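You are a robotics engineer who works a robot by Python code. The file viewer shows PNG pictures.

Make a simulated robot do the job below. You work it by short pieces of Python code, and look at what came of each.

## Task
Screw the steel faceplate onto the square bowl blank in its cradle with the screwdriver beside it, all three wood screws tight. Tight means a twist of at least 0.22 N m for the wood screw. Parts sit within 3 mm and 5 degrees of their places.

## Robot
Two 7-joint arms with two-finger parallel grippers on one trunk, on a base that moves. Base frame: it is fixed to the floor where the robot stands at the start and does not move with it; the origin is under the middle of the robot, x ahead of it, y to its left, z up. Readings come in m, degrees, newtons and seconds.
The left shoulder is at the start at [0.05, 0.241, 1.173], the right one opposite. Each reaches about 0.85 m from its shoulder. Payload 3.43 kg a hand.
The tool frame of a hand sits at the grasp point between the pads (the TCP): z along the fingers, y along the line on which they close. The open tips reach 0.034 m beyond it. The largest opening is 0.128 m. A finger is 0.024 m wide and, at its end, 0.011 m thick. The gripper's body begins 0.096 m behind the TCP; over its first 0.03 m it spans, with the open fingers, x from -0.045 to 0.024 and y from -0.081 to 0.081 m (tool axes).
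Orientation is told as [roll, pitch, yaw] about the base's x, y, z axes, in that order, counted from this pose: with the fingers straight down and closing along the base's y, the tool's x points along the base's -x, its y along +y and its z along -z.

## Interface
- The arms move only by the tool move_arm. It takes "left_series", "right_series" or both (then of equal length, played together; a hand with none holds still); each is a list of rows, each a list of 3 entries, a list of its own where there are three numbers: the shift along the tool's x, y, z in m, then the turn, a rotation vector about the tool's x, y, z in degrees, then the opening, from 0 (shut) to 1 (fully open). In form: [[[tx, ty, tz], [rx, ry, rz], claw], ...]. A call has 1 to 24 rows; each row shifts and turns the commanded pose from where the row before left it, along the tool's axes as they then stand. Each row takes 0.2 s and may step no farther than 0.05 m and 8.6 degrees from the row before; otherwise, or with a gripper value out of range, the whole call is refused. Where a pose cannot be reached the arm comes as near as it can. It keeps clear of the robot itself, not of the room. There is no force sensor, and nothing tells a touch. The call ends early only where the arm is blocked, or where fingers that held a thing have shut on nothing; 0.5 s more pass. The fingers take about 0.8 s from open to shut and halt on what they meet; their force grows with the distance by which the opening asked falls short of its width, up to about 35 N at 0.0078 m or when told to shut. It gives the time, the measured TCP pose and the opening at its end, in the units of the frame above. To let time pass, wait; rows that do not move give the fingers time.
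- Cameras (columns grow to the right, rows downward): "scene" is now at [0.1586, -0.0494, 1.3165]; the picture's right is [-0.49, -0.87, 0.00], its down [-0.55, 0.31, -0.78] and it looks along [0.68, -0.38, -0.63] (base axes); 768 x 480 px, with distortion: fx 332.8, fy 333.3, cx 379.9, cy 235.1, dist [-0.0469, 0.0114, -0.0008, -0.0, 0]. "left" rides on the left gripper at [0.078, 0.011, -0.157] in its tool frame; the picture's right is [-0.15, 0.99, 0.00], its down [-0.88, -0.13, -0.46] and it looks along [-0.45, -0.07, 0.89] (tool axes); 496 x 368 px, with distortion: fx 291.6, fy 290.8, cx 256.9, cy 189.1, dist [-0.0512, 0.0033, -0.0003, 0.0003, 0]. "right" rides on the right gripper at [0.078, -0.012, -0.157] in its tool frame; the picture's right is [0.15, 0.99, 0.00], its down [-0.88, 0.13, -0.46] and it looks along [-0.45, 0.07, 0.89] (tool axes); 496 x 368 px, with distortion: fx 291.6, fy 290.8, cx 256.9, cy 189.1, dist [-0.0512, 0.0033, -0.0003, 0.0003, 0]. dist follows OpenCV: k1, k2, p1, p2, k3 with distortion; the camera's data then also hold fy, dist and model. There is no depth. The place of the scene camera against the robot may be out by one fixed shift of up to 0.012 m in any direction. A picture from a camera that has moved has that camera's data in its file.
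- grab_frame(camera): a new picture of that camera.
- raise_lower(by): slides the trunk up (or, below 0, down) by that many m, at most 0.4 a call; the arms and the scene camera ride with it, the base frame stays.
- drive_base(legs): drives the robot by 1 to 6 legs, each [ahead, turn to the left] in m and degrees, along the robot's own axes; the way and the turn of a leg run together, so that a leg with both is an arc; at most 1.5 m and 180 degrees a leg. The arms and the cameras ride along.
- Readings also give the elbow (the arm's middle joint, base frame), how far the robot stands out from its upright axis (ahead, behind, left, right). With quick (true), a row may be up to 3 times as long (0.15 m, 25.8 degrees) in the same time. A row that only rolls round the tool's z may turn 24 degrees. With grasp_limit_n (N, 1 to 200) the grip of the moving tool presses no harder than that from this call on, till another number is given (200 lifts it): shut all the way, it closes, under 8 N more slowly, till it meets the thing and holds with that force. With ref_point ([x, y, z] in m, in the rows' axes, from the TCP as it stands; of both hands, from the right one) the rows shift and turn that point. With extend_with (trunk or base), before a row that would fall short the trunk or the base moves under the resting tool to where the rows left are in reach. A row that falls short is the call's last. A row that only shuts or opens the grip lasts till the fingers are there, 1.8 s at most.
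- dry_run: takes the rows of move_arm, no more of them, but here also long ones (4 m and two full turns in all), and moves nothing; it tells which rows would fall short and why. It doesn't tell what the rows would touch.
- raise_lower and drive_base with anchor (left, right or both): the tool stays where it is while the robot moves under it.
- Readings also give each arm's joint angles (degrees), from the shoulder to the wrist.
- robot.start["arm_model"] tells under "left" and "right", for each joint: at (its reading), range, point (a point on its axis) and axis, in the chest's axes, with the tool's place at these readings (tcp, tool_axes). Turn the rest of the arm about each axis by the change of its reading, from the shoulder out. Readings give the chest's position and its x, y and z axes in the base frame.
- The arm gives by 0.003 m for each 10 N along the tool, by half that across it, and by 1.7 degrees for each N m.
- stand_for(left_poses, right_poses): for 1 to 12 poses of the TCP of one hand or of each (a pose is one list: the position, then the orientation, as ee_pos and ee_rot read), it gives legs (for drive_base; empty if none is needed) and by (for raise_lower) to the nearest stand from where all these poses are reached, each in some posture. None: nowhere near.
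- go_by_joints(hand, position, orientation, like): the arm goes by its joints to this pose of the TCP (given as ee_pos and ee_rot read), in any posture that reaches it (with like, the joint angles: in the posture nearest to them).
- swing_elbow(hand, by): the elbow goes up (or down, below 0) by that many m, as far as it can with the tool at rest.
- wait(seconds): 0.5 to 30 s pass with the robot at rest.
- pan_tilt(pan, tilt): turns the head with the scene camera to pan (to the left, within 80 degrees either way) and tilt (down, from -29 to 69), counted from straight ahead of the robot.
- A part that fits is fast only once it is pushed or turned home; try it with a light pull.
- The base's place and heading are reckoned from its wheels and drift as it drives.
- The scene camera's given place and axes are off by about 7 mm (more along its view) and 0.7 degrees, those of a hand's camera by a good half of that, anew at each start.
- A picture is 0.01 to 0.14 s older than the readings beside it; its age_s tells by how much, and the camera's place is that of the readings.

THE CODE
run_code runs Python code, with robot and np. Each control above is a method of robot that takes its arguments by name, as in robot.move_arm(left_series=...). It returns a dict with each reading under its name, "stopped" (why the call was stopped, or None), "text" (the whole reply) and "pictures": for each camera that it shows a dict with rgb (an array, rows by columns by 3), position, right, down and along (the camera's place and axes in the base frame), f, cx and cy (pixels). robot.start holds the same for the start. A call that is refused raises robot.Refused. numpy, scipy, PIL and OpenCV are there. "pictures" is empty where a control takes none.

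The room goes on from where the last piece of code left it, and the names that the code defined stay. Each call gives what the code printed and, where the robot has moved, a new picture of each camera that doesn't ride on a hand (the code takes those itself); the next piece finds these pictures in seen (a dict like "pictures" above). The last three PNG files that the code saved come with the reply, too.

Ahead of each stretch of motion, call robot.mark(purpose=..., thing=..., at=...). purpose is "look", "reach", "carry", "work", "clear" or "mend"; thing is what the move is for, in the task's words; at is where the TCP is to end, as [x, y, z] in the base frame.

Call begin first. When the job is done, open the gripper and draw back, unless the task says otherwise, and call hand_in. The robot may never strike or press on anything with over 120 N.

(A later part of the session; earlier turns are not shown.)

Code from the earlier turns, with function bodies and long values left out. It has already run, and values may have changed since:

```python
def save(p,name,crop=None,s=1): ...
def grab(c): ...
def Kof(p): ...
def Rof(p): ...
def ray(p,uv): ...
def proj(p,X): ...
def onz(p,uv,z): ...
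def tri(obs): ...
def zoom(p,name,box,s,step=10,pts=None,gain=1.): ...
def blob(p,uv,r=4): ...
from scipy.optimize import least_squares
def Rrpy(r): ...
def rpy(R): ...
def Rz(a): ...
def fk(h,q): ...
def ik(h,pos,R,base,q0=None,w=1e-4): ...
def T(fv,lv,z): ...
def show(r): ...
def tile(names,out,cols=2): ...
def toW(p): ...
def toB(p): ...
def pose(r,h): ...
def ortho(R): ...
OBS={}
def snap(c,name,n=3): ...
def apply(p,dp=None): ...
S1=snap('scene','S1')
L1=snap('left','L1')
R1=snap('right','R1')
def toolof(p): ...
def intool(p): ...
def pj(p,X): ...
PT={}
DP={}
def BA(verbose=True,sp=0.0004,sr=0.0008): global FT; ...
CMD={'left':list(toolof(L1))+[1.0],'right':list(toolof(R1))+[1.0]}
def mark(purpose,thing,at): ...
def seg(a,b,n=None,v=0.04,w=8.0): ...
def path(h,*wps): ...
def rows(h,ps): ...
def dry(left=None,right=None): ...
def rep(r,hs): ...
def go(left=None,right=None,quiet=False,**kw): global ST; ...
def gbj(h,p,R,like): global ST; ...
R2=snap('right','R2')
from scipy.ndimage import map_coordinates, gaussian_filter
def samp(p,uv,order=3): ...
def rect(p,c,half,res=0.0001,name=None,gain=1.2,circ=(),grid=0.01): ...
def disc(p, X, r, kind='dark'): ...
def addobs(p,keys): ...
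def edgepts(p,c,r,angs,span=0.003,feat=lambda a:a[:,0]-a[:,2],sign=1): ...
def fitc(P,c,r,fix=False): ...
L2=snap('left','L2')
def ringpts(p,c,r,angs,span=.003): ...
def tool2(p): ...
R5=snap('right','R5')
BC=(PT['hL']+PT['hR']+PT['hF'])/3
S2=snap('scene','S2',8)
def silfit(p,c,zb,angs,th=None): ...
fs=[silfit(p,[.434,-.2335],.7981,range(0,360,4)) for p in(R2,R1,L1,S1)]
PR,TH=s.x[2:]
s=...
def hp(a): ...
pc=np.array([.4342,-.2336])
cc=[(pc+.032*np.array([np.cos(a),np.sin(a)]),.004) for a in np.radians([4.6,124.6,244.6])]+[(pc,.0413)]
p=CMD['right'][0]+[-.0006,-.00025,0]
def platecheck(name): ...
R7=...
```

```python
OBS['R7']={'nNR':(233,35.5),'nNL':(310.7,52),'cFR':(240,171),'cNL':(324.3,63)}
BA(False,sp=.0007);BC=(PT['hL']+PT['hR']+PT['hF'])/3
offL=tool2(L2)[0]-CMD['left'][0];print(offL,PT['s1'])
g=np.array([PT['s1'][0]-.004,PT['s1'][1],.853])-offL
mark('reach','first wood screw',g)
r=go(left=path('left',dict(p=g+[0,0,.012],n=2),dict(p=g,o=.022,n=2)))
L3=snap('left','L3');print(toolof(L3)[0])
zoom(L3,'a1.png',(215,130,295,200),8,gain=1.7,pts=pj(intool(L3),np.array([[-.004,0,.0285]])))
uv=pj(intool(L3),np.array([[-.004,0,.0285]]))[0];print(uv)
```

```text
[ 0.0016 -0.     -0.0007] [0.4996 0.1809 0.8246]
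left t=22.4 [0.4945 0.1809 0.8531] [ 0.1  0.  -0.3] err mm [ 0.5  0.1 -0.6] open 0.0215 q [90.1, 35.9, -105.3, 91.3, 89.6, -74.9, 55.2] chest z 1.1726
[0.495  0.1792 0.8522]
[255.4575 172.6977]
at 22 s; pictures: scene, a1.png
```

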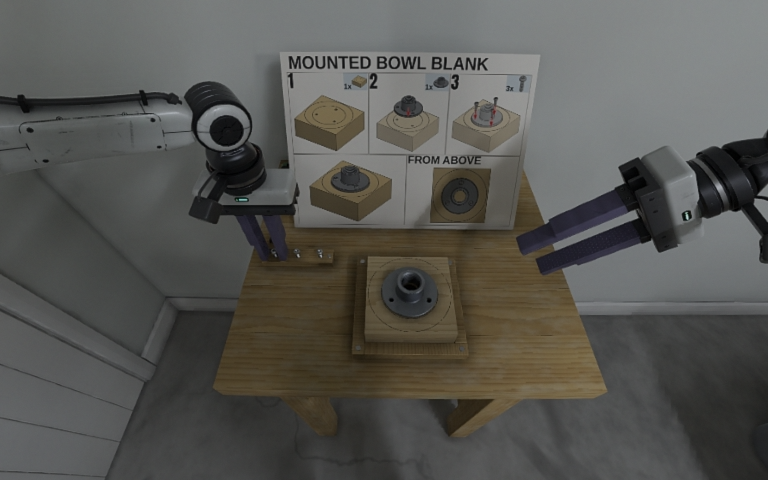

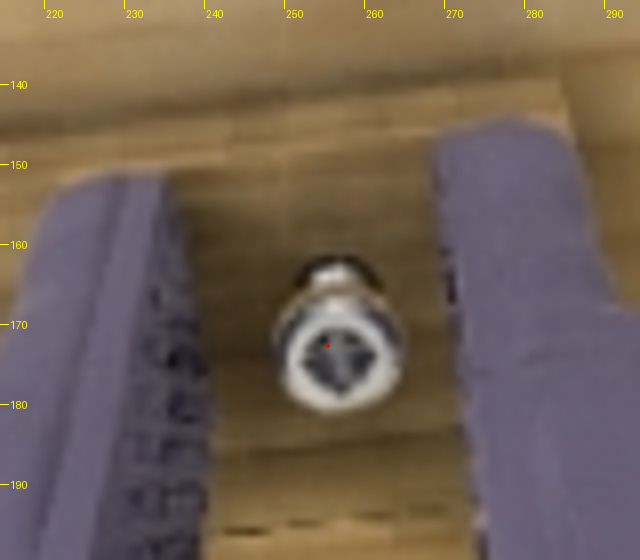

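```python
g=CMD['left'][0]+[0,.0008,0]
r=go(left=path('left',dict(p=g,o=.018,n=1),dict(o=0,n=1)),grasp_limit_n=16)
L4=snap('left','L4')
zoom(L4,'a1.png',(215,130,295,200),8,gain=1.7)
if .008<r['left_opening']<.013:
    Rh=Rrpy([0,0,58.6]);hp_=PT['hR'].copy();hp_[2]=.913;tgt=hp_-Rh@np.array([-.004,0,0])-[.001,0,0]
    mark('carry','first wood screw',[tgt[0],tgt[1],.897])
    r=go(left=path('left',dict(p=g+[0,0,.03],n=3),dict(p=[.485,.16,.93],R=Rrpy([0,0,5]),n=2),dict(p=[.46,.10,.952],R=Rrpy([0,0,18]),n=2),dict(p=[tgt[0]+.006,tgt[1]+.012,.95],R=Rrpy([0,0,55]),n=5),dict(p=tgt+[0,0,.022],R=Rh,n=1),dict(p=tgt,n=2)))
    L5=snap('left','L5');R8=snap('right','R8');S3=snap('scene','S3');print(toolof(L5)[0])
    zoom(L5,'a2.png',(215,130,295,200),8,gain=1.7);tile(['a1.png','a2.png'],'a.png')
    zoom(L5,'b.png',(60,0,440,290),3,step=20,pts=pj(L5,np.array(list(PT.values()))))
    zoom(R8,'c.png',(255,70,335,140),12,gain=1.3)
```

```text
left t=23.6 [0.4948 0.1831 0.8531] [ 0.1  0.  -0.3] err mm [ 0.8  1.4 -0.6] open 0.0097 q [90.1, 36.1, -105.2, 91.4, 89.6, -74.9, 55.1] chest z 1.1726
left t=27.2 [ 0.3856 -0.0761  0.9137] [-0.2  0.  58.4] err mm [0.6 1.7 0.7] open 0.0097 q [97.8, -1.0, -102.4, 89.4, 98.0, -77.7, 147.2] chest z 1.1725
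[ 0.385  -0.078   0.9124]
at 27 s; pictures: scene, a.png, b.png, c.png
```

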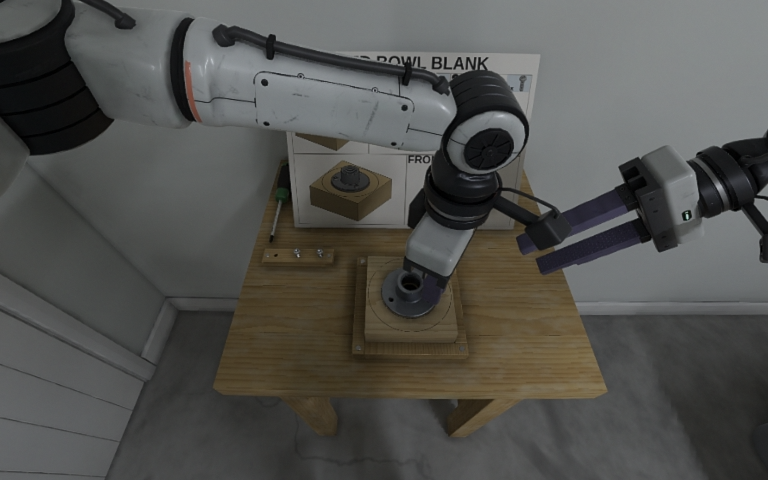

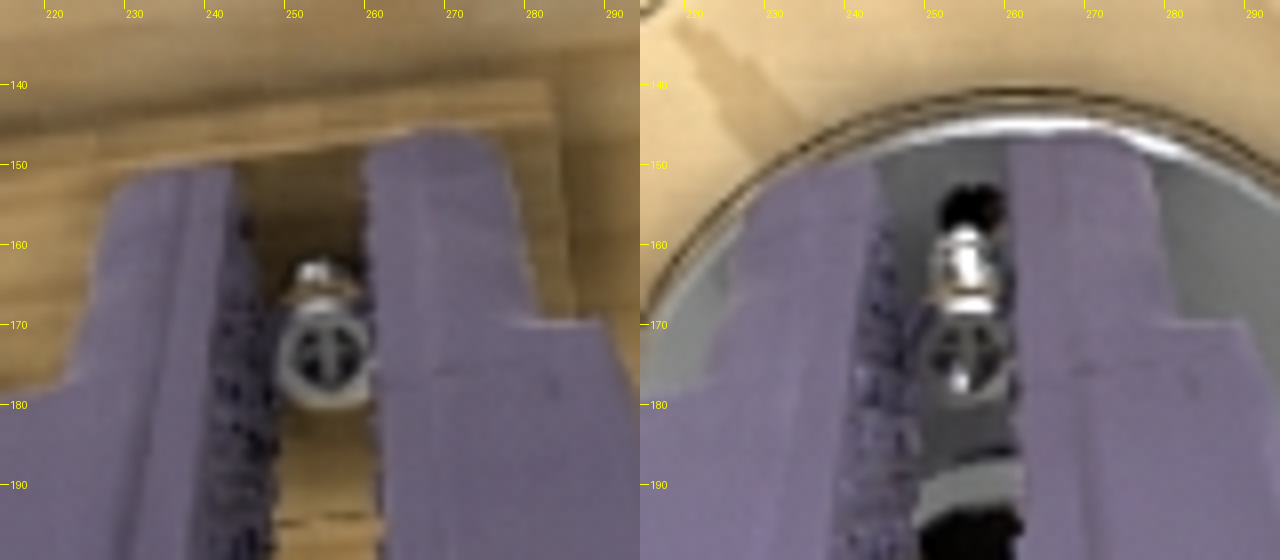

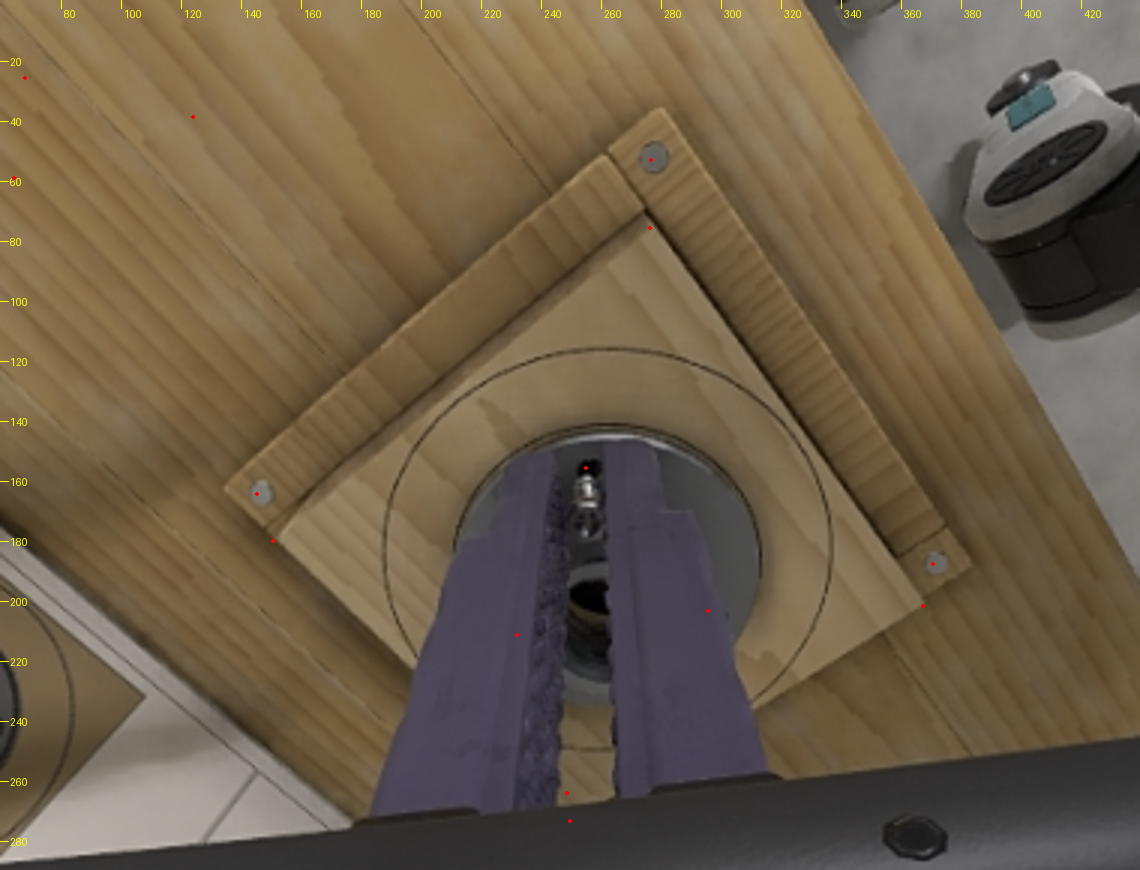

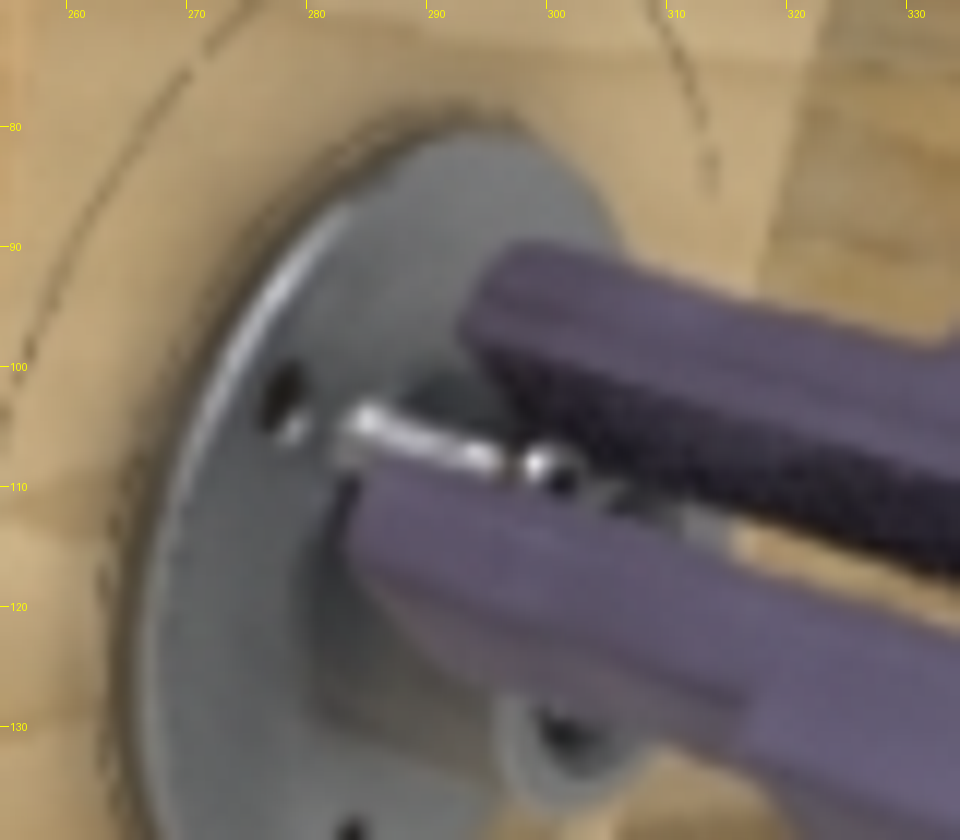

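```python
addobs(L5,['nNR','nNL','nFR']);OBS['L5'].update(cFR=(151.8,179.3),cNL=(368.2,200.8),cNR=(276.8,74.5))
addobs(R8,['nNR','nNL']);OBS['R8'].update(cFR=(240,171),cNL=(324.3,63));print(OBS['R8'],R8['t0']-R7['t0'])
BA(sp=.0007);BC=(PT['hL']+PT['hR']+PT['hF'])/3
for p in(L5,R8): print(BC,fitc(ringpts(p,BC,.062,range(150,340,4)),BC,.0622,True))
t,R=tool2(L5);print(t,rpy(R),t-CMD['left'][0])
hd=onz(L5,(255.3,174.5),t[2]-.0265);print('head top',hd,hd-PT['hR'])
print(tri([(L5,(255.3,174.5)),(R8,(301.3,110))]))
print(tri([(L5,(255,161)),(R8,(284,105.3))]))
def ring3(c,r,n=24): return np.array(c)+r*np.stack([np.cos(np.linspace(0,6.283,n)),np.sin(np.linspace(0,6.283,n)),np.zeros(n)],1)
h=PT['hR'];mod=np.vstack([ring3([h[0],h[1],.8543],.0035),ring3([h[0],h[1],hd[2]-.0235],.0025),ring3([h[0],h[1],hd[2]-.001],.005)])
zoom(L5,'a1.png',(235,145,275,185),16,gain=1.7,pts=pj(L5,mod));zoom(R8,'a2.png',(270,88,310,128),16,gain=1.4,pts=pj(R8,mod));tile(['a1.png','a2.png'],'a.png')
```

```text
{'nNR': array([234.0329,  36.4646]), 'nNL': array([311.5826,  53.0133]), 'cFR': (240, 171), 'cNL': (324.3, 63)} [-0.      0.0009  0.0011]
S1 (0.22, {}, array([ 0. ,  0. , -0. , -0. , -0. , -0.1]))
L1 (0.15, {}, array([-0.1,  0.1, -0.1,  0.2,  0.1,  0.1]))
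R1 (0.17, {}, array([ 0.2,  0.3,  0.2,  0.3, -0.2, -0.4]))
R2 (0.06, {}, array([-0.3, -0.2,  0.1,  0. , -0. ,  0.1]))
R4 (0.2, {}, array([-0.1,  1.2, -0.5,  0.1,  0.3,  0.4]))
L2 (0.14, {}, array([-0.4, -0.2, -0.1, -0.1,  0.1, -0. ]))
R5 (0.04, {}, array([-0.4, -0.1, -0. , -0. ,  0.1,  0.1]))
R6 (0.1, {}, array([ 0.1, -0.2,  0.5, -0.1, -0. , -0.3]))
R7 (0.23, {}, array([ 1. ,  0.1, -0.3, -0.2, -0.3, -0.3]))
L5 (0.13, {}, array([ 0.6, -0.1,  0.4, -0. , -0.2, -0.3]))
R8 (0.37, {'cFR': [0.8, 0.3]}, array([-0.5, -0.6, -0.1, -0.2, -0. ,  0.5]))
left [-0.   0.2  0.4  0.2 -0.1 -0.1 -0.  -0.3]
right [ 0.2 -0.1  0.1 -0.1 -0.1 -0.  -0.1  0.3]
{'scene': array([-0.0009, -0.0029,  0.0036,  0.002 ,  0.0087,  0.0076]), 'left': array([ 0.0011,  0.0013,  0.0057,  0.0047,  0.0034, -0.0028]), 'right': array([ 0.0013,  0.0007,  0.0021,  0.0001,  0.0031, -0.0042])} [0.0114 0.0336]
bR [ 0.5622 -0.2602  0.8031]; blk [0.5477 0.1971 0.808 ]; cFL [0.4706 0.0163 0.8483]; cFR [ 0.4678 -0.1131  0.8481]; cNL [0.3407 0.0191 0.8482]; cNR [ 0.3384 -0.1106  0.8482]; hF [ 0.4362 -0.0477  0.8481]; hL [ 0.3892 -0.0189  0.8483]; hR [ 0.3879 -0.0742  0.8484]; hub [ 0.4331 -0.2343  0.8271]; mL [0.4997 0.1955 0.8124]; mR [0.4974 0.0857 0.8125]; nFL [0.4812 0.0262 0.8185]; nFR [ 0.4775 -0.1235  0.8185]; nNL [0.3313 0.0293 0.8185]; nNR [ 0.3281 -0.1201  0.8185]; pF [ 0.4655 -0.2308  0.8047]; pL [ 0.4151 -0.2072  0.8047]; pR [ 0.4194 -0.2626  0.8048]; s1 [0.4994 0.1808 0.8246]; s2 [0.4986 0.1408 0.8246]; s3 [0.4976 0.1009 0.8246]; tip [0.5322 0.1981 0.8052]; 
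[ 0.4044 -0.0469  0.8483] (array([ 0.4043, -0.0469,  0.0622]), np.float64(0.08224915756921414))
[ 0.4044 -0.0469  0.8483] (array([ 0.4047, -0.0461,  0.0622]), np.float64(0.1321383004047709))
[ 0.3857 -0.0782  0.9128] [-0.1452 -0.0229 58.5333] [ 0.0007 -0.0004 -0.0002]
head top [ 0.3883 -0.0745  0.8863] [ 0.0004 -0.0002  0.0379]
(array([ 0.3877, -0.0747,  0.8869]), [[0.4, -0.3], [-0.0, 0.3]])
(array([ 0.3881, -0.0754,  0.8639]), [[-0.1, 0.1], [0.0, -0.1]])
at 27 s; pictures: a.png
```

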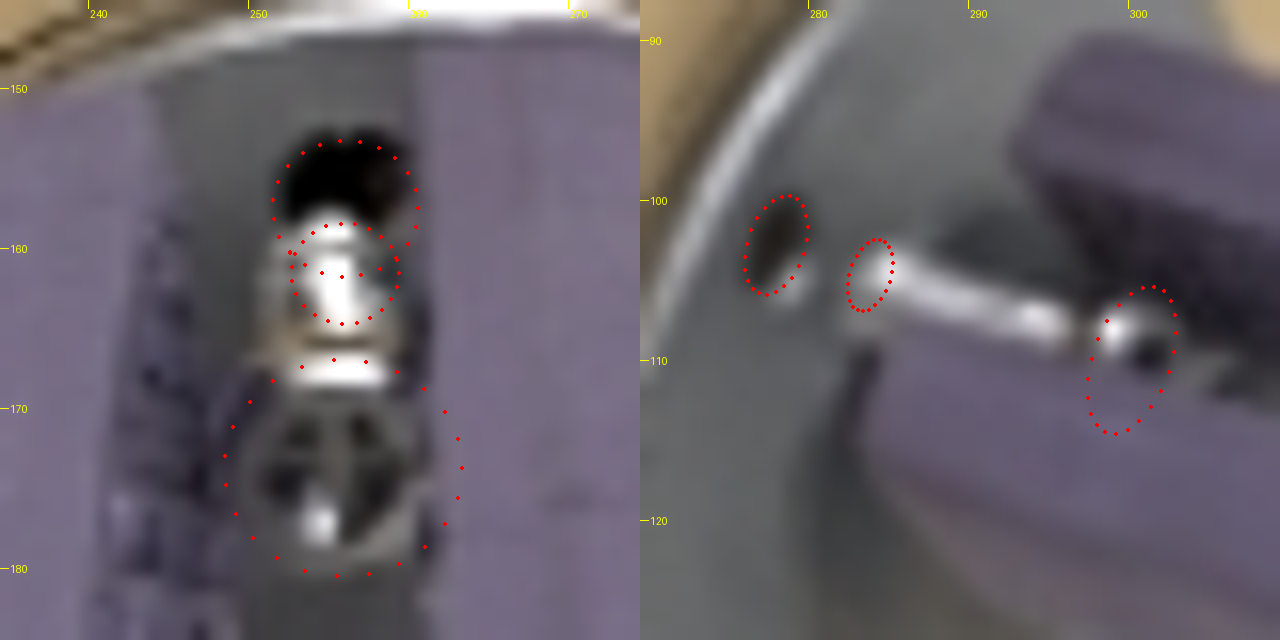

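```python
g=CMD['left'][0]+[-.0004,.0006,0]
r=go(left=path('left',dict(p=g-[0,0,.005],n=2),dict(p=g-[0,0,.0165],n=4)))
L6=snap('left','L6');R9=snap('right','R9');print(toolof(L6)[0])
def locate(p,keys,ring=None):
    # pose of one picture from nails and the pencil ring
    apply(p);ob={k:disc(p,PT[k],.004,'grey') for k in keys};dp=np.zeros(6)
    for it in range(2):
        uv=pj(p,ringpts(p,BC,.0622,ring)) if ring is not None else None
        def res(d):
            apply(p,d);rr=[d[:3]/.0008,d[3:]/.0008]+[(pj(p,PT[k])[0]-v)/.3 for k,v in ob.items()]
            if uv is not None:
                Q=np.array([onz(p,u,BC[2]) for u in uv]);rr.append((np.hypot(*(Q-BC)[:,:2].T)-.0622)/.0003)
            return np.concatenate(rr)
        s=least_squares(res,dp,x_scale=1e-3,loss='soft_l1',diff_step=None);dp=s.x;apply(p,dp)
    DP[p['name']]=dp;return np.round(dp*1e3,1),round(float(np.median(abs(s.fun[6:]))),2)
print(locate(L6,['nNR','nNL','nFR'],range(150,340,6)),locate(R9,['nNR'],range(150,370,6)))
t,R=tool2(L6);print(t,t-CMD['left'][0])
mod=np.vstack([ring3([h[0],h[1],.8543],.0035),ring3([h[0],h[1],t[2]-.0275],.005)])
zoom(L6,'a1.png',(235,145,275,185),16,gain=1.7,pts=pj(L6,mod));zoom(R9,'a2.png',(265,85,305,125),16,gain=1.4,pts=pj(R9,mod));tile(['a1.png','a2.png'],'a.png')
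```

```text
left t=28.5 [ 0.3847 -0.0771  0.8976] [-0.2  0.  58.4] err mm [0.  0.  1.1] open 0.0097 q [96.3, -1.3, -103.5, 89.1, 96.6, -76.5, 147.5] chest z 1.1726
[ 0.385  -0.0757  0.898 ]
(array([ 0.4, -2.5, -0.1, -0.3, -0.3, -0.2]), 0.27) (array([-1. , -1. , -0.7,  0. ,  0.7,  0.2]), 0.64)
[ 0.3855 -0.0783  0.8979] [ 0.0009 -0.0011  0.0014]
at 29 s; pictures: scene, a.png
```

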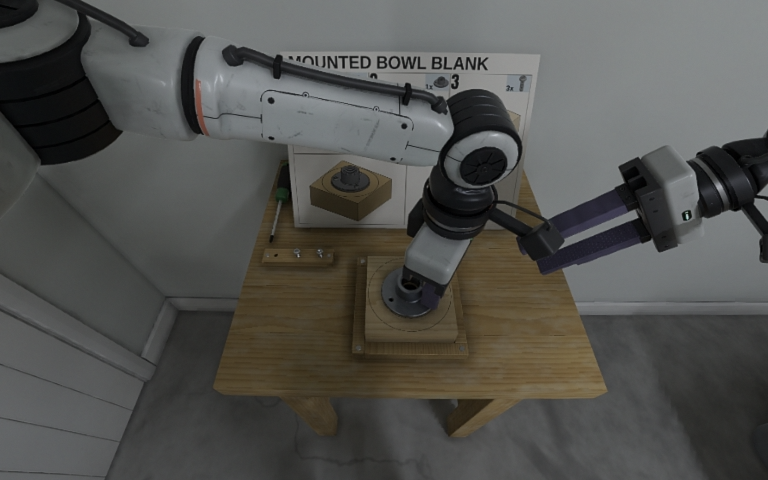

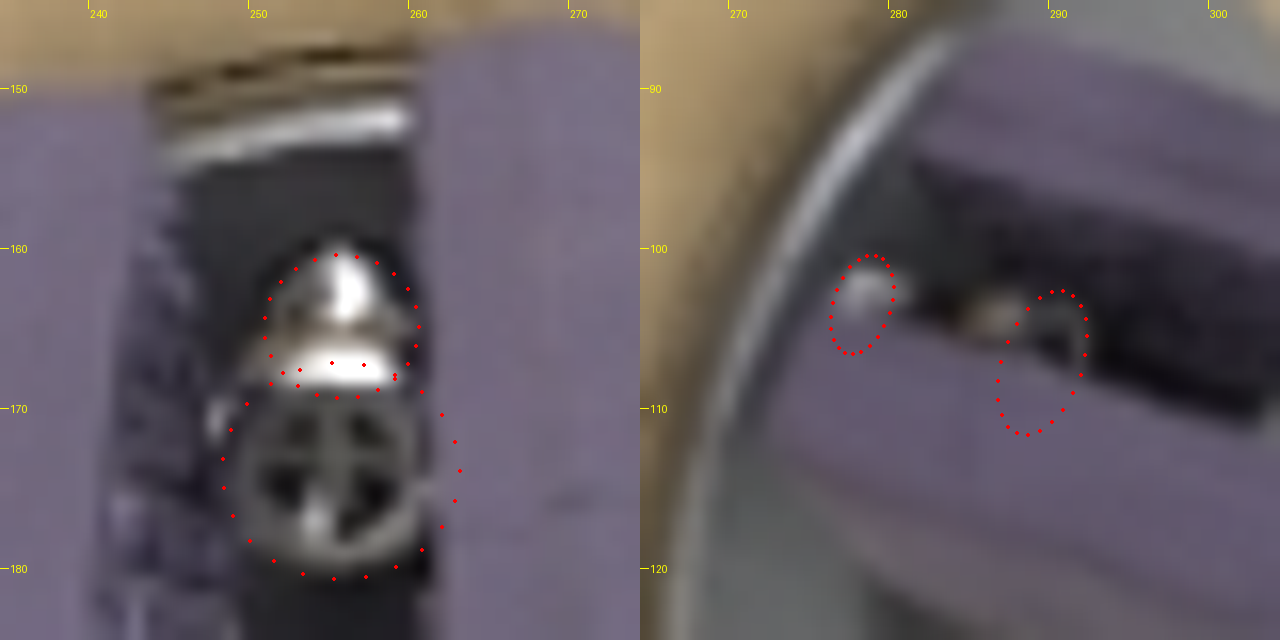

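```python
g=CMD['left'][0].copy()
mark('clear','first wood screw',g+[0,0,.04])
r=go(left=path('left',dict(o=.022,n=1),dict(p=g+[0,0,.04],n=2)))
L7=snap('left','L7');print(locate(L7,['nNR','nNL','nFR'],range(150,340,6)))
offL=np.array([.0014,-.0008,-.0007])
g2=np.array([PT['s2'][0]+.004,PT['s2'][1],.853])-offL
mark('reach','second wood screw',g2)
r=go(left=path('left',dict(p=[.46,.08,.935],R=Rrpy([0,0,14]),n=6),dict(p=g2+[0,0,.035],R=Rrpy([0,0,0]),n=2),dict(p=g2,n=3)))
L8=snap('left','L8');R10=snap('right','R10');print(locate(R10,['nNR'],range(150,370,6)))
mod=np.vstack([ring3([h[0],h[1],.8543],.0035),ring3([h[0],h[1],.8705],.005)])
zoom(L7,'a1.png',(235,130,275,170),16,gain=1.5,pts=pj(L7,mod));zoom(R10,'a2.png',(265,85,305,125),16,gain=1.4,pts=pj(R10,mod))
zoom(L8,'a3.png',(230,140,280,190),12,gain=1.7,pts=pj(intool(L8),ring3([.004,0,.0275],.005)))
tile(['a1.png','a2.png','a3.png'],'a.png')
```

```text
left t=29.8 [ 0.3854 -0.0761  0.9378] [-0.3 -0.1 58.6] err mm [0.8 1.  1.3] open 0.0219 q [99.6, -0.3, -99.7, 89.8, 99.6, -80.4, 147.1] chest z 1.1725
(array([-0.1, -0.5, -0.5, -0.2, -0.2,  0. ]), 0.39)
left t=32.4 [0.5002 0.141  0.8532] [0.1 0.1 0. ] err mm [-1.1 -0.6 -0.5] open 0.0219 q [90.7, 29.3, -105.7, 87.5, 91.3, -74.8, 58.1] chest z 1.1705
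(array([-1. , -1. , -0.5, -0.2,  0.4,  0.2]), 0.84)
at 32 s; pictures: scene, a.png
```

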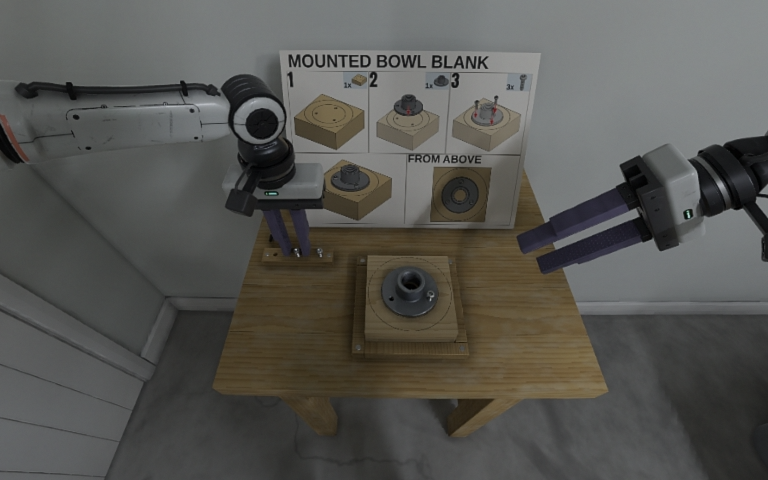

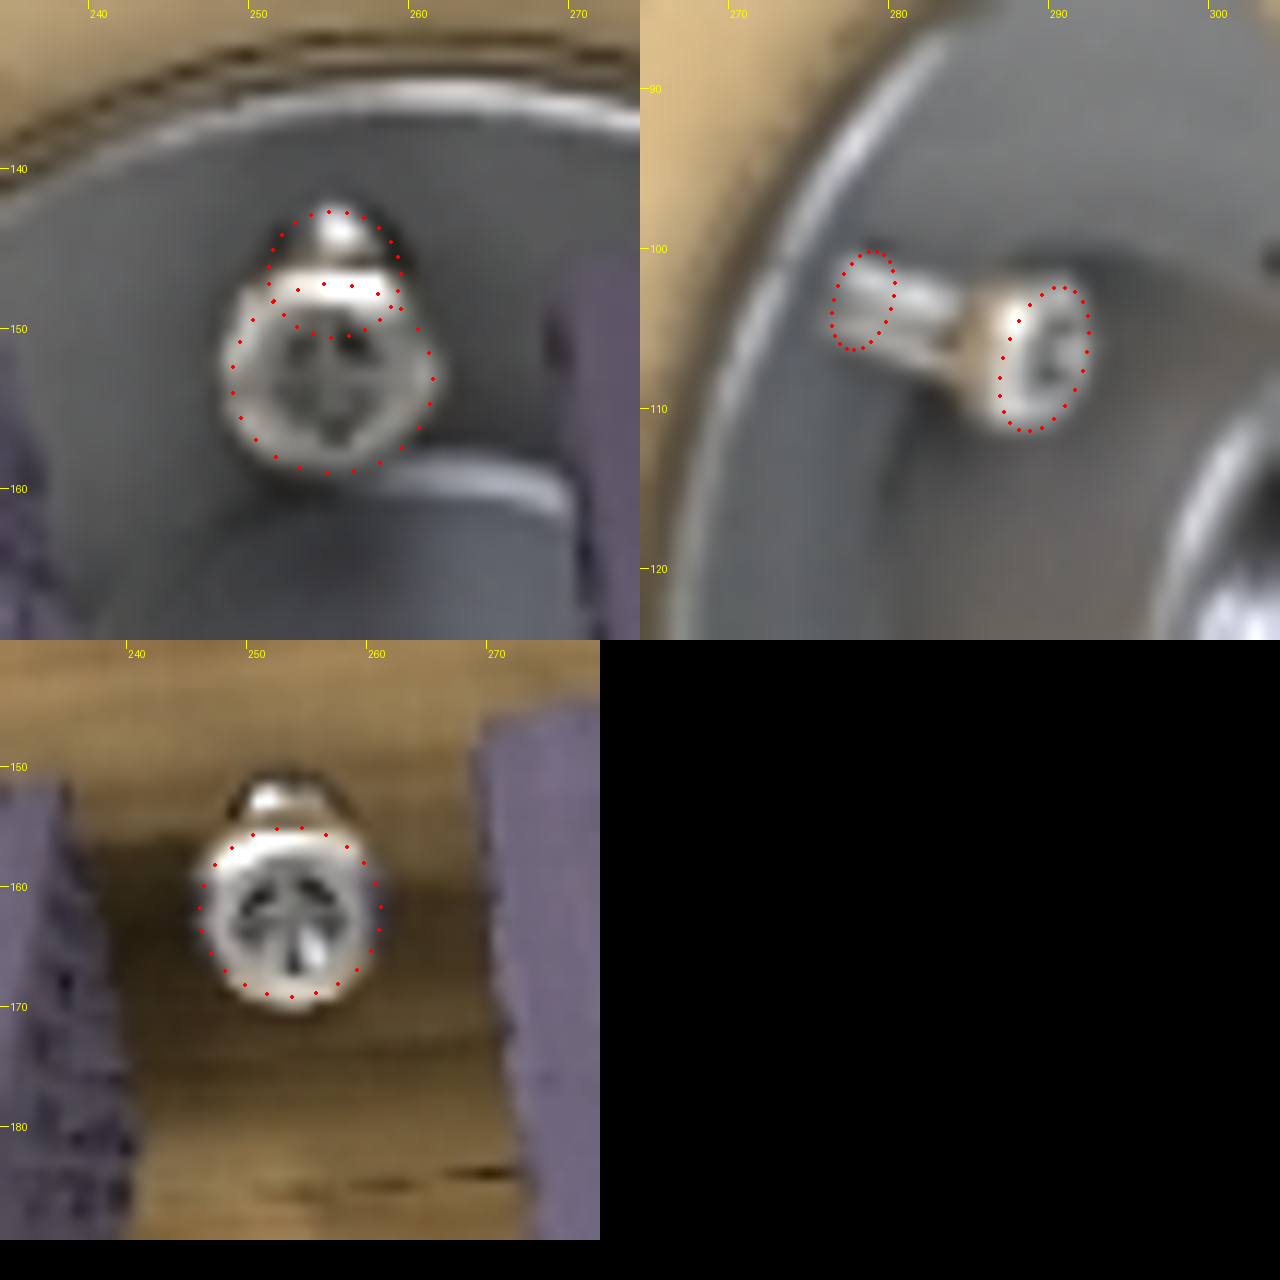

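```python
g=CMD['left'][0].copy()
r=go(left=path('left',dict(o=0,n=1)))
assert .008<r['left_opening']<.013
Rh=Rrpy([0,0,-1.4]);h=PT['hF'];hp_=h.copy();hp_[2]=.909;tgt=hp_-Rh@np.array([.0038,0,0])-[.0009,-.0006,0]
mark('carry','second wood screw',[tgt[0],tgt[1],.897])
r=go(left=path('left',dict(p=g+[0,0,.03],n=3),dict(p=[.495,.12,.92],n=2),dict(p=[.475,.06,.938],n=2),dict(p=[tgt[0]+.004,tgt[1]+.012,.932],R=Rh,n=3),dict(p=tgt+[0,0,.012],n=1),dict(p=tgt,n=2)))
L9=snap('left','L9');R11=snap('right','R11')
print(locate(L9,['nNR','nNL'],range(50,310,6)),locate(R11,['nNR'],range(150,330,6)))
t,R=tool2(L9);print(t,t-CMD['left'][0])
hd=onz(L9,(253.5,162.6),t[2]-.0275);print(hd-h)
mod=np.vstack([ring3([h[0],h[1],.8543],.0035),ring3([h[0],h[1],t[2]-.0275],.005),ring3([h[0],h[1],t[2]-.0495],.003)])
zoom(L9,'a1.png',(235,140,275,180),16,gain=1.7,pts=pj(L9,mod));zoom(R11,'a2.png',(272,122,312,162),16,gain=1.4,pts=pj(R11,mod));tile(['a1.png','a2.png'],'a.png')
zoom(L9,'b.png',(100,0,400,220),3,step=20,pts=pj(L9,np.array(list(PT.values()))))
```

```text
left t=33.6 [0.4999 0.1408 0.8532] [0.1 0.  0. ] err mm [-1.3 -0.8 -0.5] open 0.01 q [90.7, 29.4, -105.7, 87.6, 91.3, -74.8, 58.1] chest z 1.1705
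left t=36.5 [ 0.4396 -0.0487  0.9084] [ 0.   0.  -1.4] err mm [ 0.5 -1.5 -0.6] open 0.01 q [94.4, 3.0, -100.7, 82.2, 95.9, -80.3, 76.9] chest z 1.1725
(array([-0.9,  0.7,  0.4,  0. , -0.1,  0.1]), 0.31) (array([-1.1, -1. , -0.5, -0. ,  0.4,  0.2]), 0.65)
[ 0.4398 -0.049   0.9087] [ 0.0008 -0.0018 -0.0003]
[-0.0001 -0.0013  0.033 ]
at 37 s; pictures: scene, a.png, b.png
```

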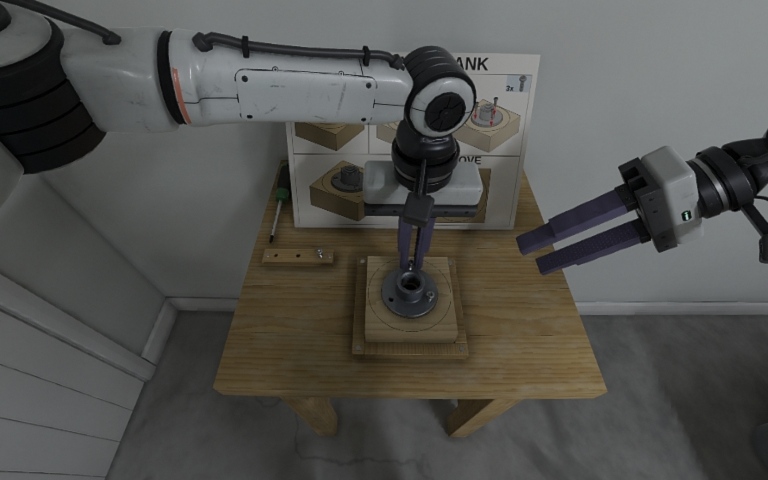

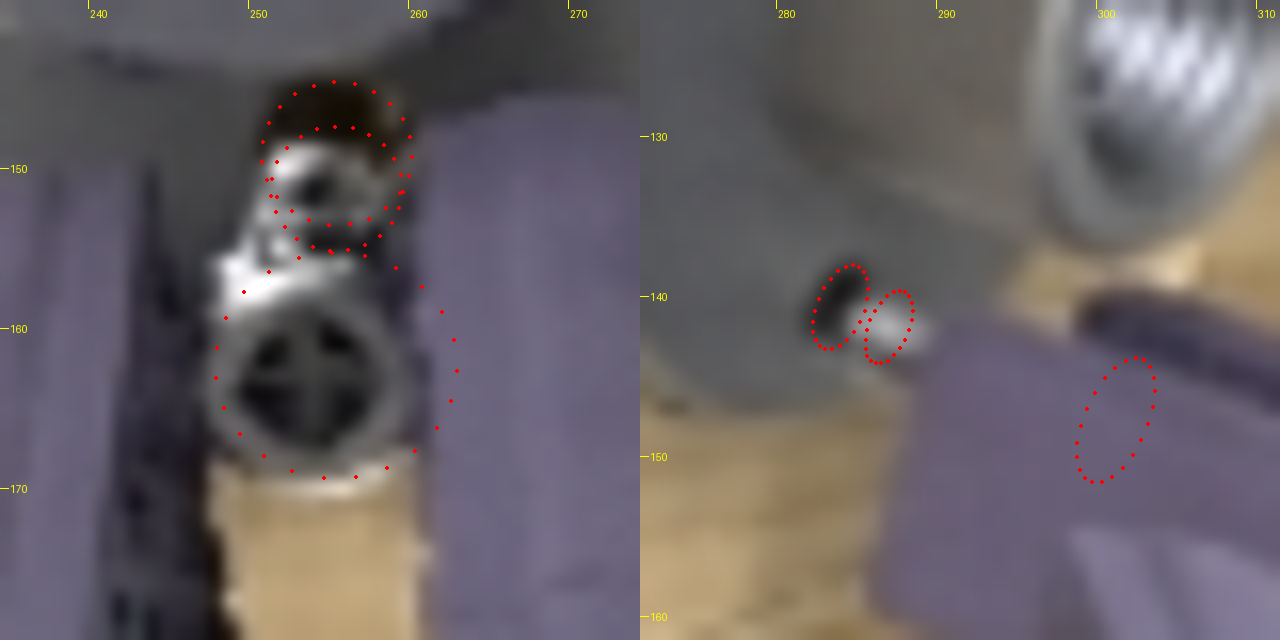

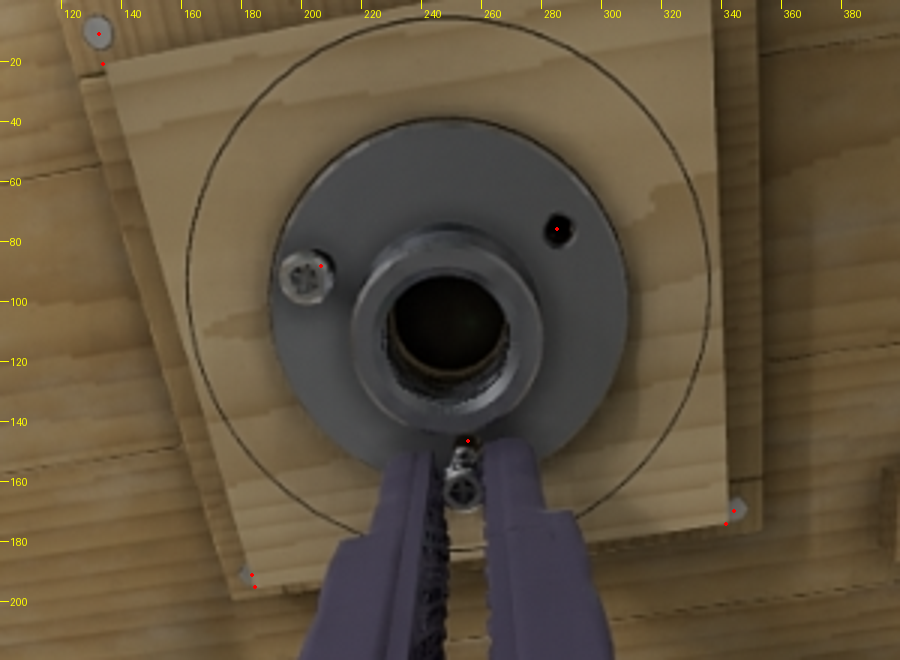

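```python
g=CMD['left'][0]+[-.0001,.0011,0]
r=go(left=path('left',dict(p=g-[0,0,.0015],n=2),dict(p=[g[0],g[1],.8967],n=4)))
L10=snap('left','L10');print(locate(L10,['nNR'],list(range(50,150,6))+list(range(210,310,6))))
t,R=tool2(L10);print(t,t-CMD['left'][0])
mod=np.vstack([ring3([h[0],h[1],.8543],.0035),ring3([h[0],h[1],t[2]-.0275],.005)])
zoom(L10,'a1.png',(235,140,275,180),16,gain=1.7,pts=pj(L10,mod))
```

```text
left t=37.9 [ 0.4387 -0.0468  0.8987] [ 0.   0.  -1.4] err mm [-0.2 -0.8  2. ] open 0.01 q [93.4, 3.3, -101.2, 82.5, 94.9, -79.5, 77.1] chest z 1.1727
(array([-0.9,  0.8,  0.1,  0.3, -0. ,  0.1]), 0.28)
[ 0.4391 -0.0474  0.8992] [ 0.0001 -0.0013  0.0025]
at 38 s; pictures: scene, a1.png
```

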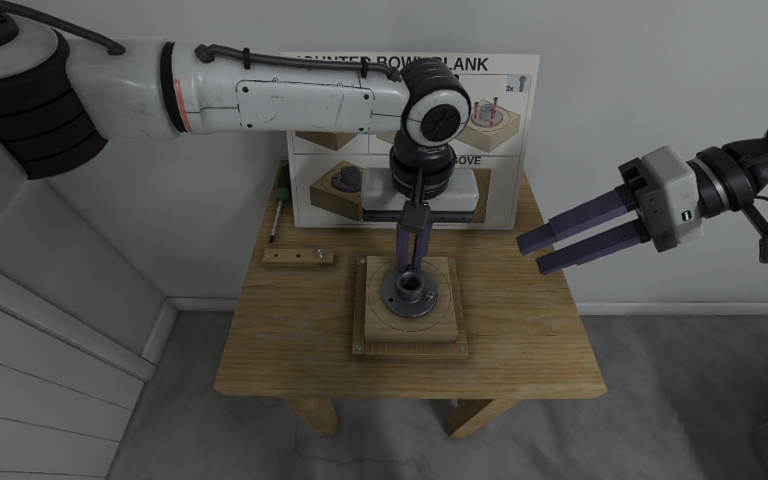

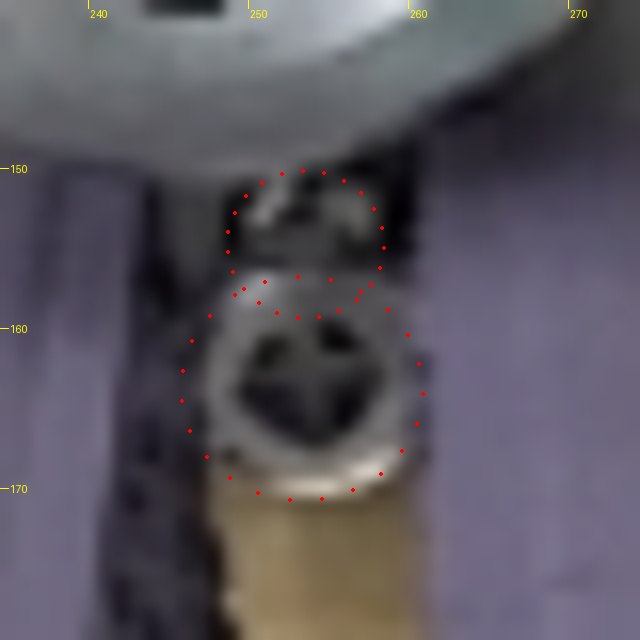

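```python
g=CMD['left'][0].copy()
mark('clear','second wood screw',g+[0,0,.04])
r=go(left=path('left',dict(p=g+[0,0,.0015],o=.022,n=2),dict(n=1),dict(p=g+[0,0,.04],n=2)))
L11=snap('left','L11');print(locate(L11,['nNR','nNL'],range(50,310,6)))
offL=np.array([.0013,-.0008,-.0007])
g2=np.array([PT['s3'][0]-.004,PT['s3'][1],.853])-offL
mark('reach','third wood screw',g2)
r=go(left=path('left',dict(p=[.475,.05,.93],n=3),dict(p=g2+[0,-.002,.04],R=Rrpy([0,0,0]),n=2),dict(p=g2+[0,0,.02],n=1),dict(p=g2,n=2)))
L12=snap('left','L12');R12=snap('right','R12');print(locate(R12,['nNR'],range(150,370,6)))
mod=np.vstack([ring3([h[0],h[1],.8543],.0035),ring3([h[0],h[1],.8705],.005)])
zoom(L11,'a1.png',(235,120,275,160),16,gain=1.5,pts=pj(L11,mod));zoom(R12,'a2.png',(272,122,312,162),16,gain=1.4,pts=pj(R12,mod))
zoom(L12,'a3.png',(230,145,280,195),12,gain=1.7,pts=pj(intool(L12),ring3([-.004,0,.0275],.005)))
tile(['a1.png','a2.png','a3.png'],'a.png',3)
```

```text
left t=39.6 [ 0.4404 -0.0466  0.9349] [-0.1  0.  -1.4] err mm [ 1.4 -0.5 -1.8] open 0.022 q [97.2, 3.6, -99.2, 83.0, 98.3, -82.2, 76.9] chest z 1.1724
(array([-1.9,  0.2,  0.6,  0.2, -0. , -0.3]), 0.39)
left t=41.7 [0.4933 0.1003 0.8529] [ 0.2  0.  -0.1] err mm [ 1.  -1.4 -0.8] open 0.022 q [90.7, 23.7, -105.9, 86.7, 91.5, -74.6, 62.7] chest z 1.1723
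(array([-1.2, -1.6, -0.5, -0.2,  0.2,  0.2]), 0.62)
at 42 s; pictures: scene, a.png
```

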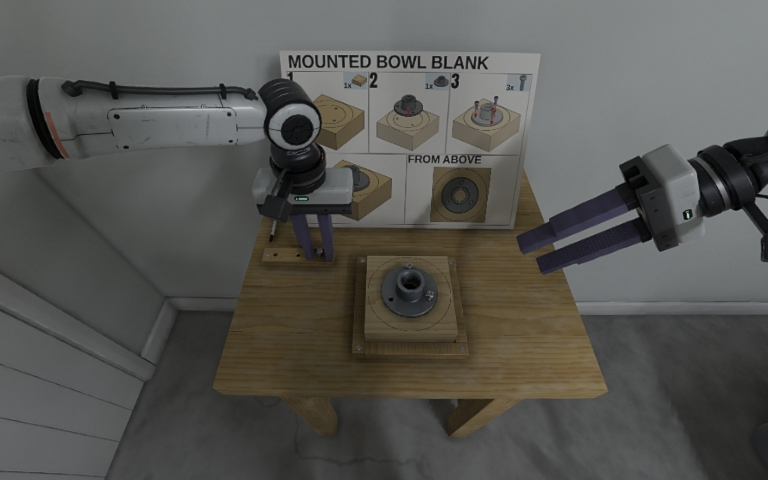

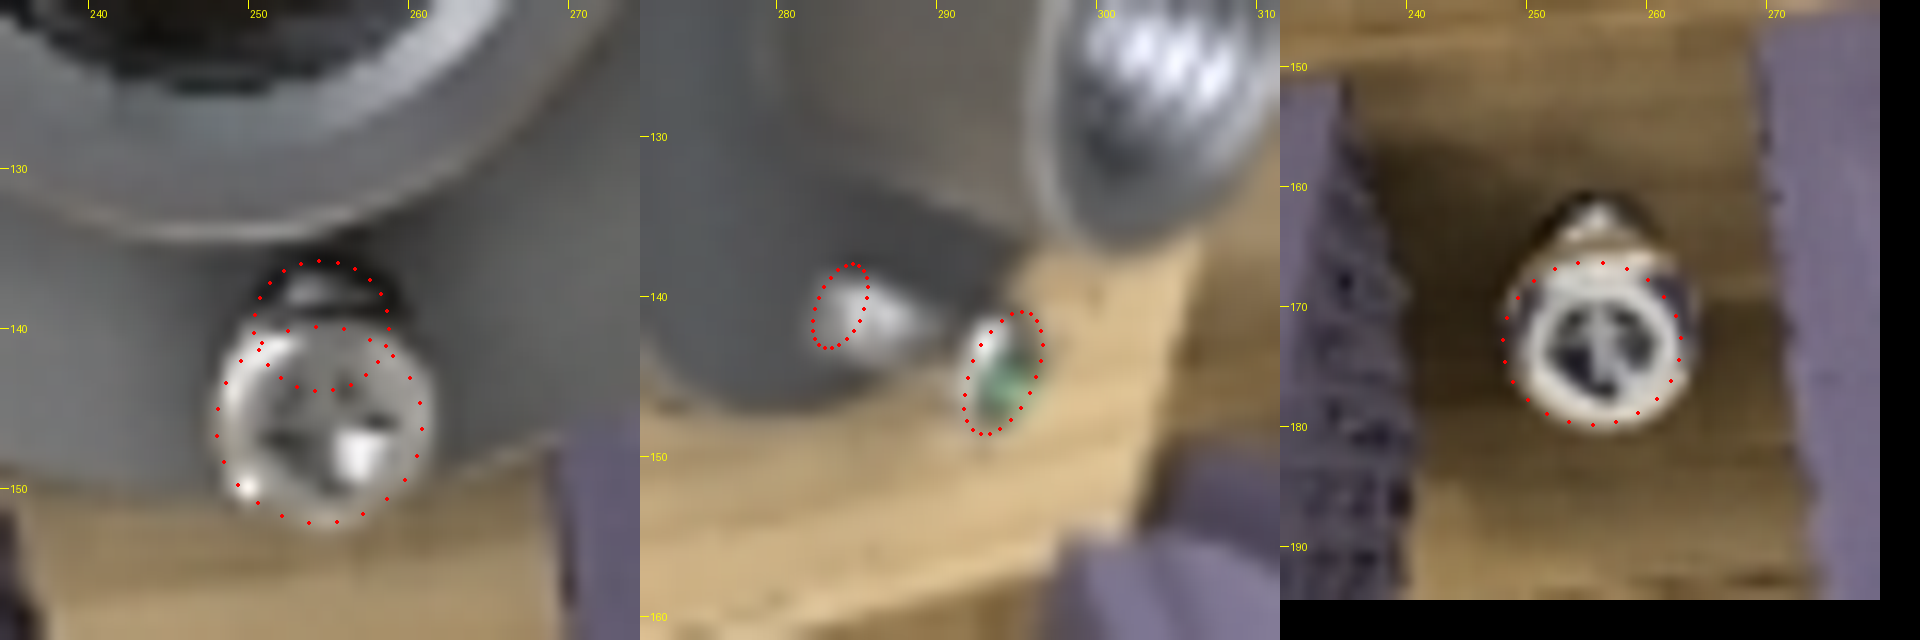

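```python
g=CMD['left'][0]+[0,.0004,0]
r=go(left=path('left',dict(p=g,o=.018,n=1),dict(o=0,n=1)))
assert .008<r['left_opening']<.013
Rh=Rrpy([0,0,-61.4]);h=PT['hL'];hp_=h.copy();hp_[2]=.909;tgt=hp_-Rh@np.array([-.004,0,0])-[.0008,-.0012,0]
mark('carry','third wood screw',[tgt[0],tgt[1],.897])
r=go(left=path('left',dict(p=g+[0,0,.03],n=3),dict(p=[.482,.094,.915],R=Rrpy([0,0,-6]),n=2),dict(p=[.445,.065,.932],R=Rrpy([0,0,-28]),n=3),dict(p=[tgt[0]+.002,tgt[1]+.004,.924],R=Rrpy([0,0,-59]),n=4),dict(p=tgt,R=Rh,n=2)))
L13=snap('left','L13');R13=snap('right','R13')
print(locate(L13,['nNR','nNL','nFL'],range(30,210,6)),locate(R13,['nNR'],range(170,370,6)))
t,R=tool2(L13);print(t,t-CMD['left'][0])
hd=onz(L13,(255.5,173.3),t[2]-.0275);print(hd-h)
mod=np.vstack([ring3([h[0],h[1],.8543],.0035),ring3([h[0],h[1],t[2]-.0275],.005),ring3([h[0],h[1],t[2]-.0505],.003)])
zoom(L13,'a1.png',(235,145,275,185),16,gain=1.7,pts=pj(L13,mod));zoom(R13,'a2.png',(290,82,330,122),16,gain=1.4,pts=pj(R13,mod));tile(['a1.png','a2.png'],'a.png')
```

```text
left t=42.9 [0.4928 0.1007 0.853 ] [ 0.2  0.  -0.1] err mm [ 0.5 -1.4 -0.7] open 0.01 q [90.6, 23.8, -105.9, 86.8, 91.4, -74.6, 62.7] chest z 1.1723
left t=46.3 [ 0.387  -0.015   0.9088] [  0.    0.  -61.7] err mm [ 0.5 -0.8 -0.2] open 0.01 q [94.3, 11.3, -99.9, 100.1, 92.6, -80.3, 26.7] chest z 1.1754
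(array([ 0.6,  1.1,  0.1,  0.6, -0.5, -0.2]), 0.33) (array([-1.3, -1.5, -0.4, -0.2, -0.5,  0.2]), 0.86)
[ 0.3875 -0.0137  0.9088] [ 0.0011  0.0005 -0.0002]
[0.0003 0.0016 0.033 ]
at 46 s; pictures: scene, a.png
```

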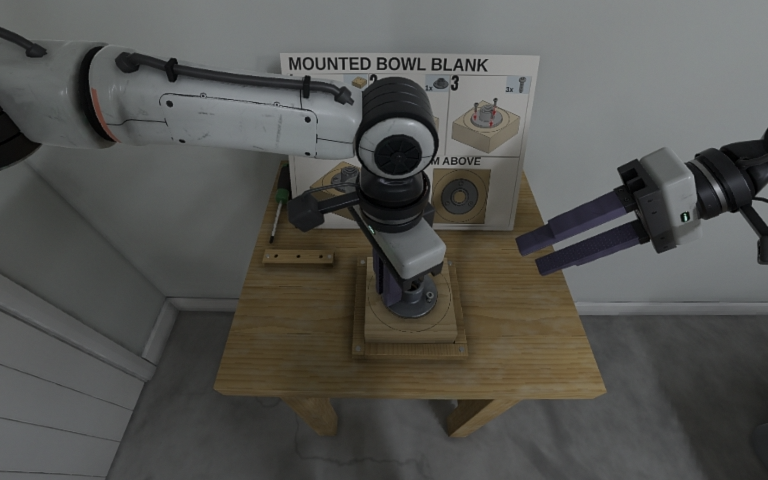

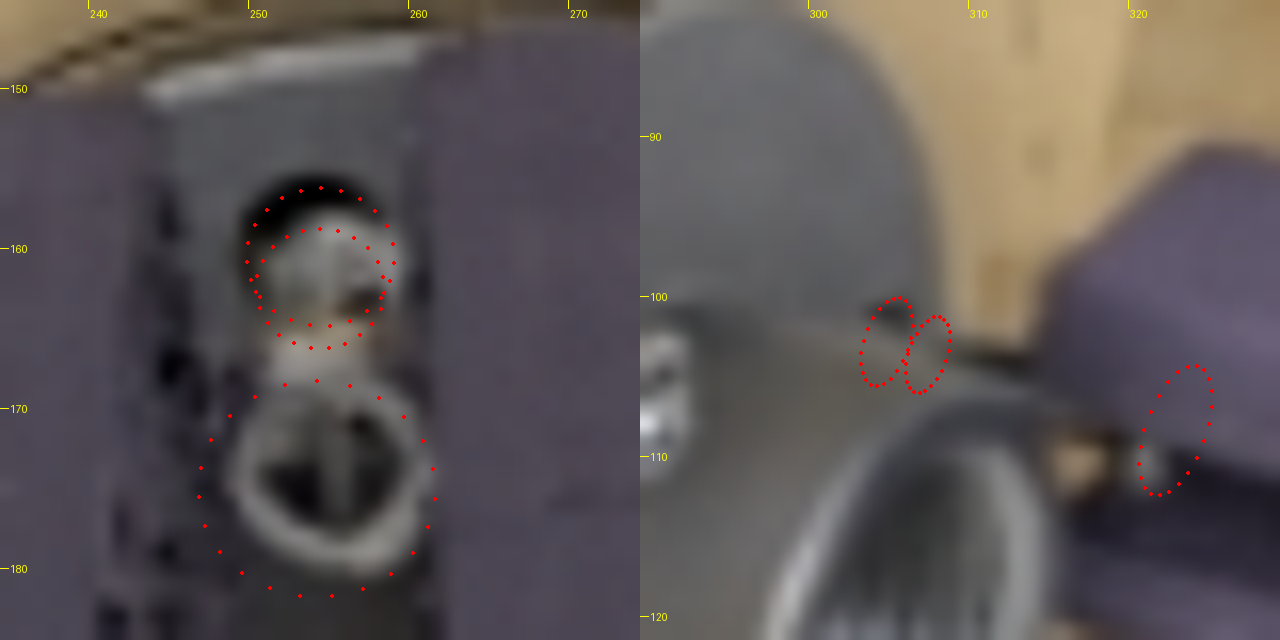

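```python
g=CMD['left'][0]+[-.0004,-.0012,0]
r=go(left=path('left',dict(p=g-[0,0,.0015],n=2),dict(p=[g[0],g[1],.8972],n=4)))
L14=snap('left','L14');print(locate(L14,['nNR','nNL','nFL'],range(30,210,6)))
t,R=tool2(L14);print(t,t-CMD['left'][0])
mod=np.vstack([ring3([h[0],h[1],.8543],.0035),ring3([h[0],h[1],t[2]-.0275],.005)])
zoom(L14,'a1.png',(235,145,275,185),16,gain=1.7,pts=pj(L14,mod))
# screwdriver from the earlier scene picture
for nm,uv,z in[('tip',(270,242.3),.805),('blk',(271.8,234.8),.808),('root',(280,200.5),.812),('green',(282.6,191.5),.812),('end',(287.5,167),.813)]:
    print(nm,onz(S1,uv,z),onz(S1,uv,z+.005))
print(tri([(S1,(294,226.5)),(L2,(244.5,204.5))]))
o,d=ray(S1,(280,50.5));print(o+d*(1.065-o[2])/d[2])
zoom(L2,'b.png',(200,180,320,280),7,gain=1.8)
```

```text
left t=47.8 [ 0.3858 -0.0152  0.898 ] [ -0.    0.1 -61.6] err mm [-0.3  0.2  0.8] open 0.01 q [93.1, 10.8, -100.6, 99.7, 91.3, -79.6, 27.1] chest z 1.1755
(array([-0. ,  1.3,  0.1,  0.5, -0.3, -0.4]), 0.21)
[ 0.3869 -0.0151  0.8979] [0.0008 0.0003 0.0007]
tip [0.5323 0.1981 0.805 ] [0.5285 0.196  0.81  ]
blk [0.5475 0.1968 0.808 ] [0.5436 0.1948 0.813 ]
root [0.6321 0.1953 0.812 ] [0.6273 0.1933 0.817 ]
green [0.6578 0.1945 0.812 ] [0.6527 0.1925 0.817 ]
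end [0.7332 0.1964 0.813 ] [0.7273 0.1944 0.818 ]
(array([0.5711, 0.1592, 0.8042]), [[0.1, -0.3], [0.2, -0.6]])
[0.7175 0.1529 1.065 ]
at 48 s; pictures: scene, a1.png, b.png
```

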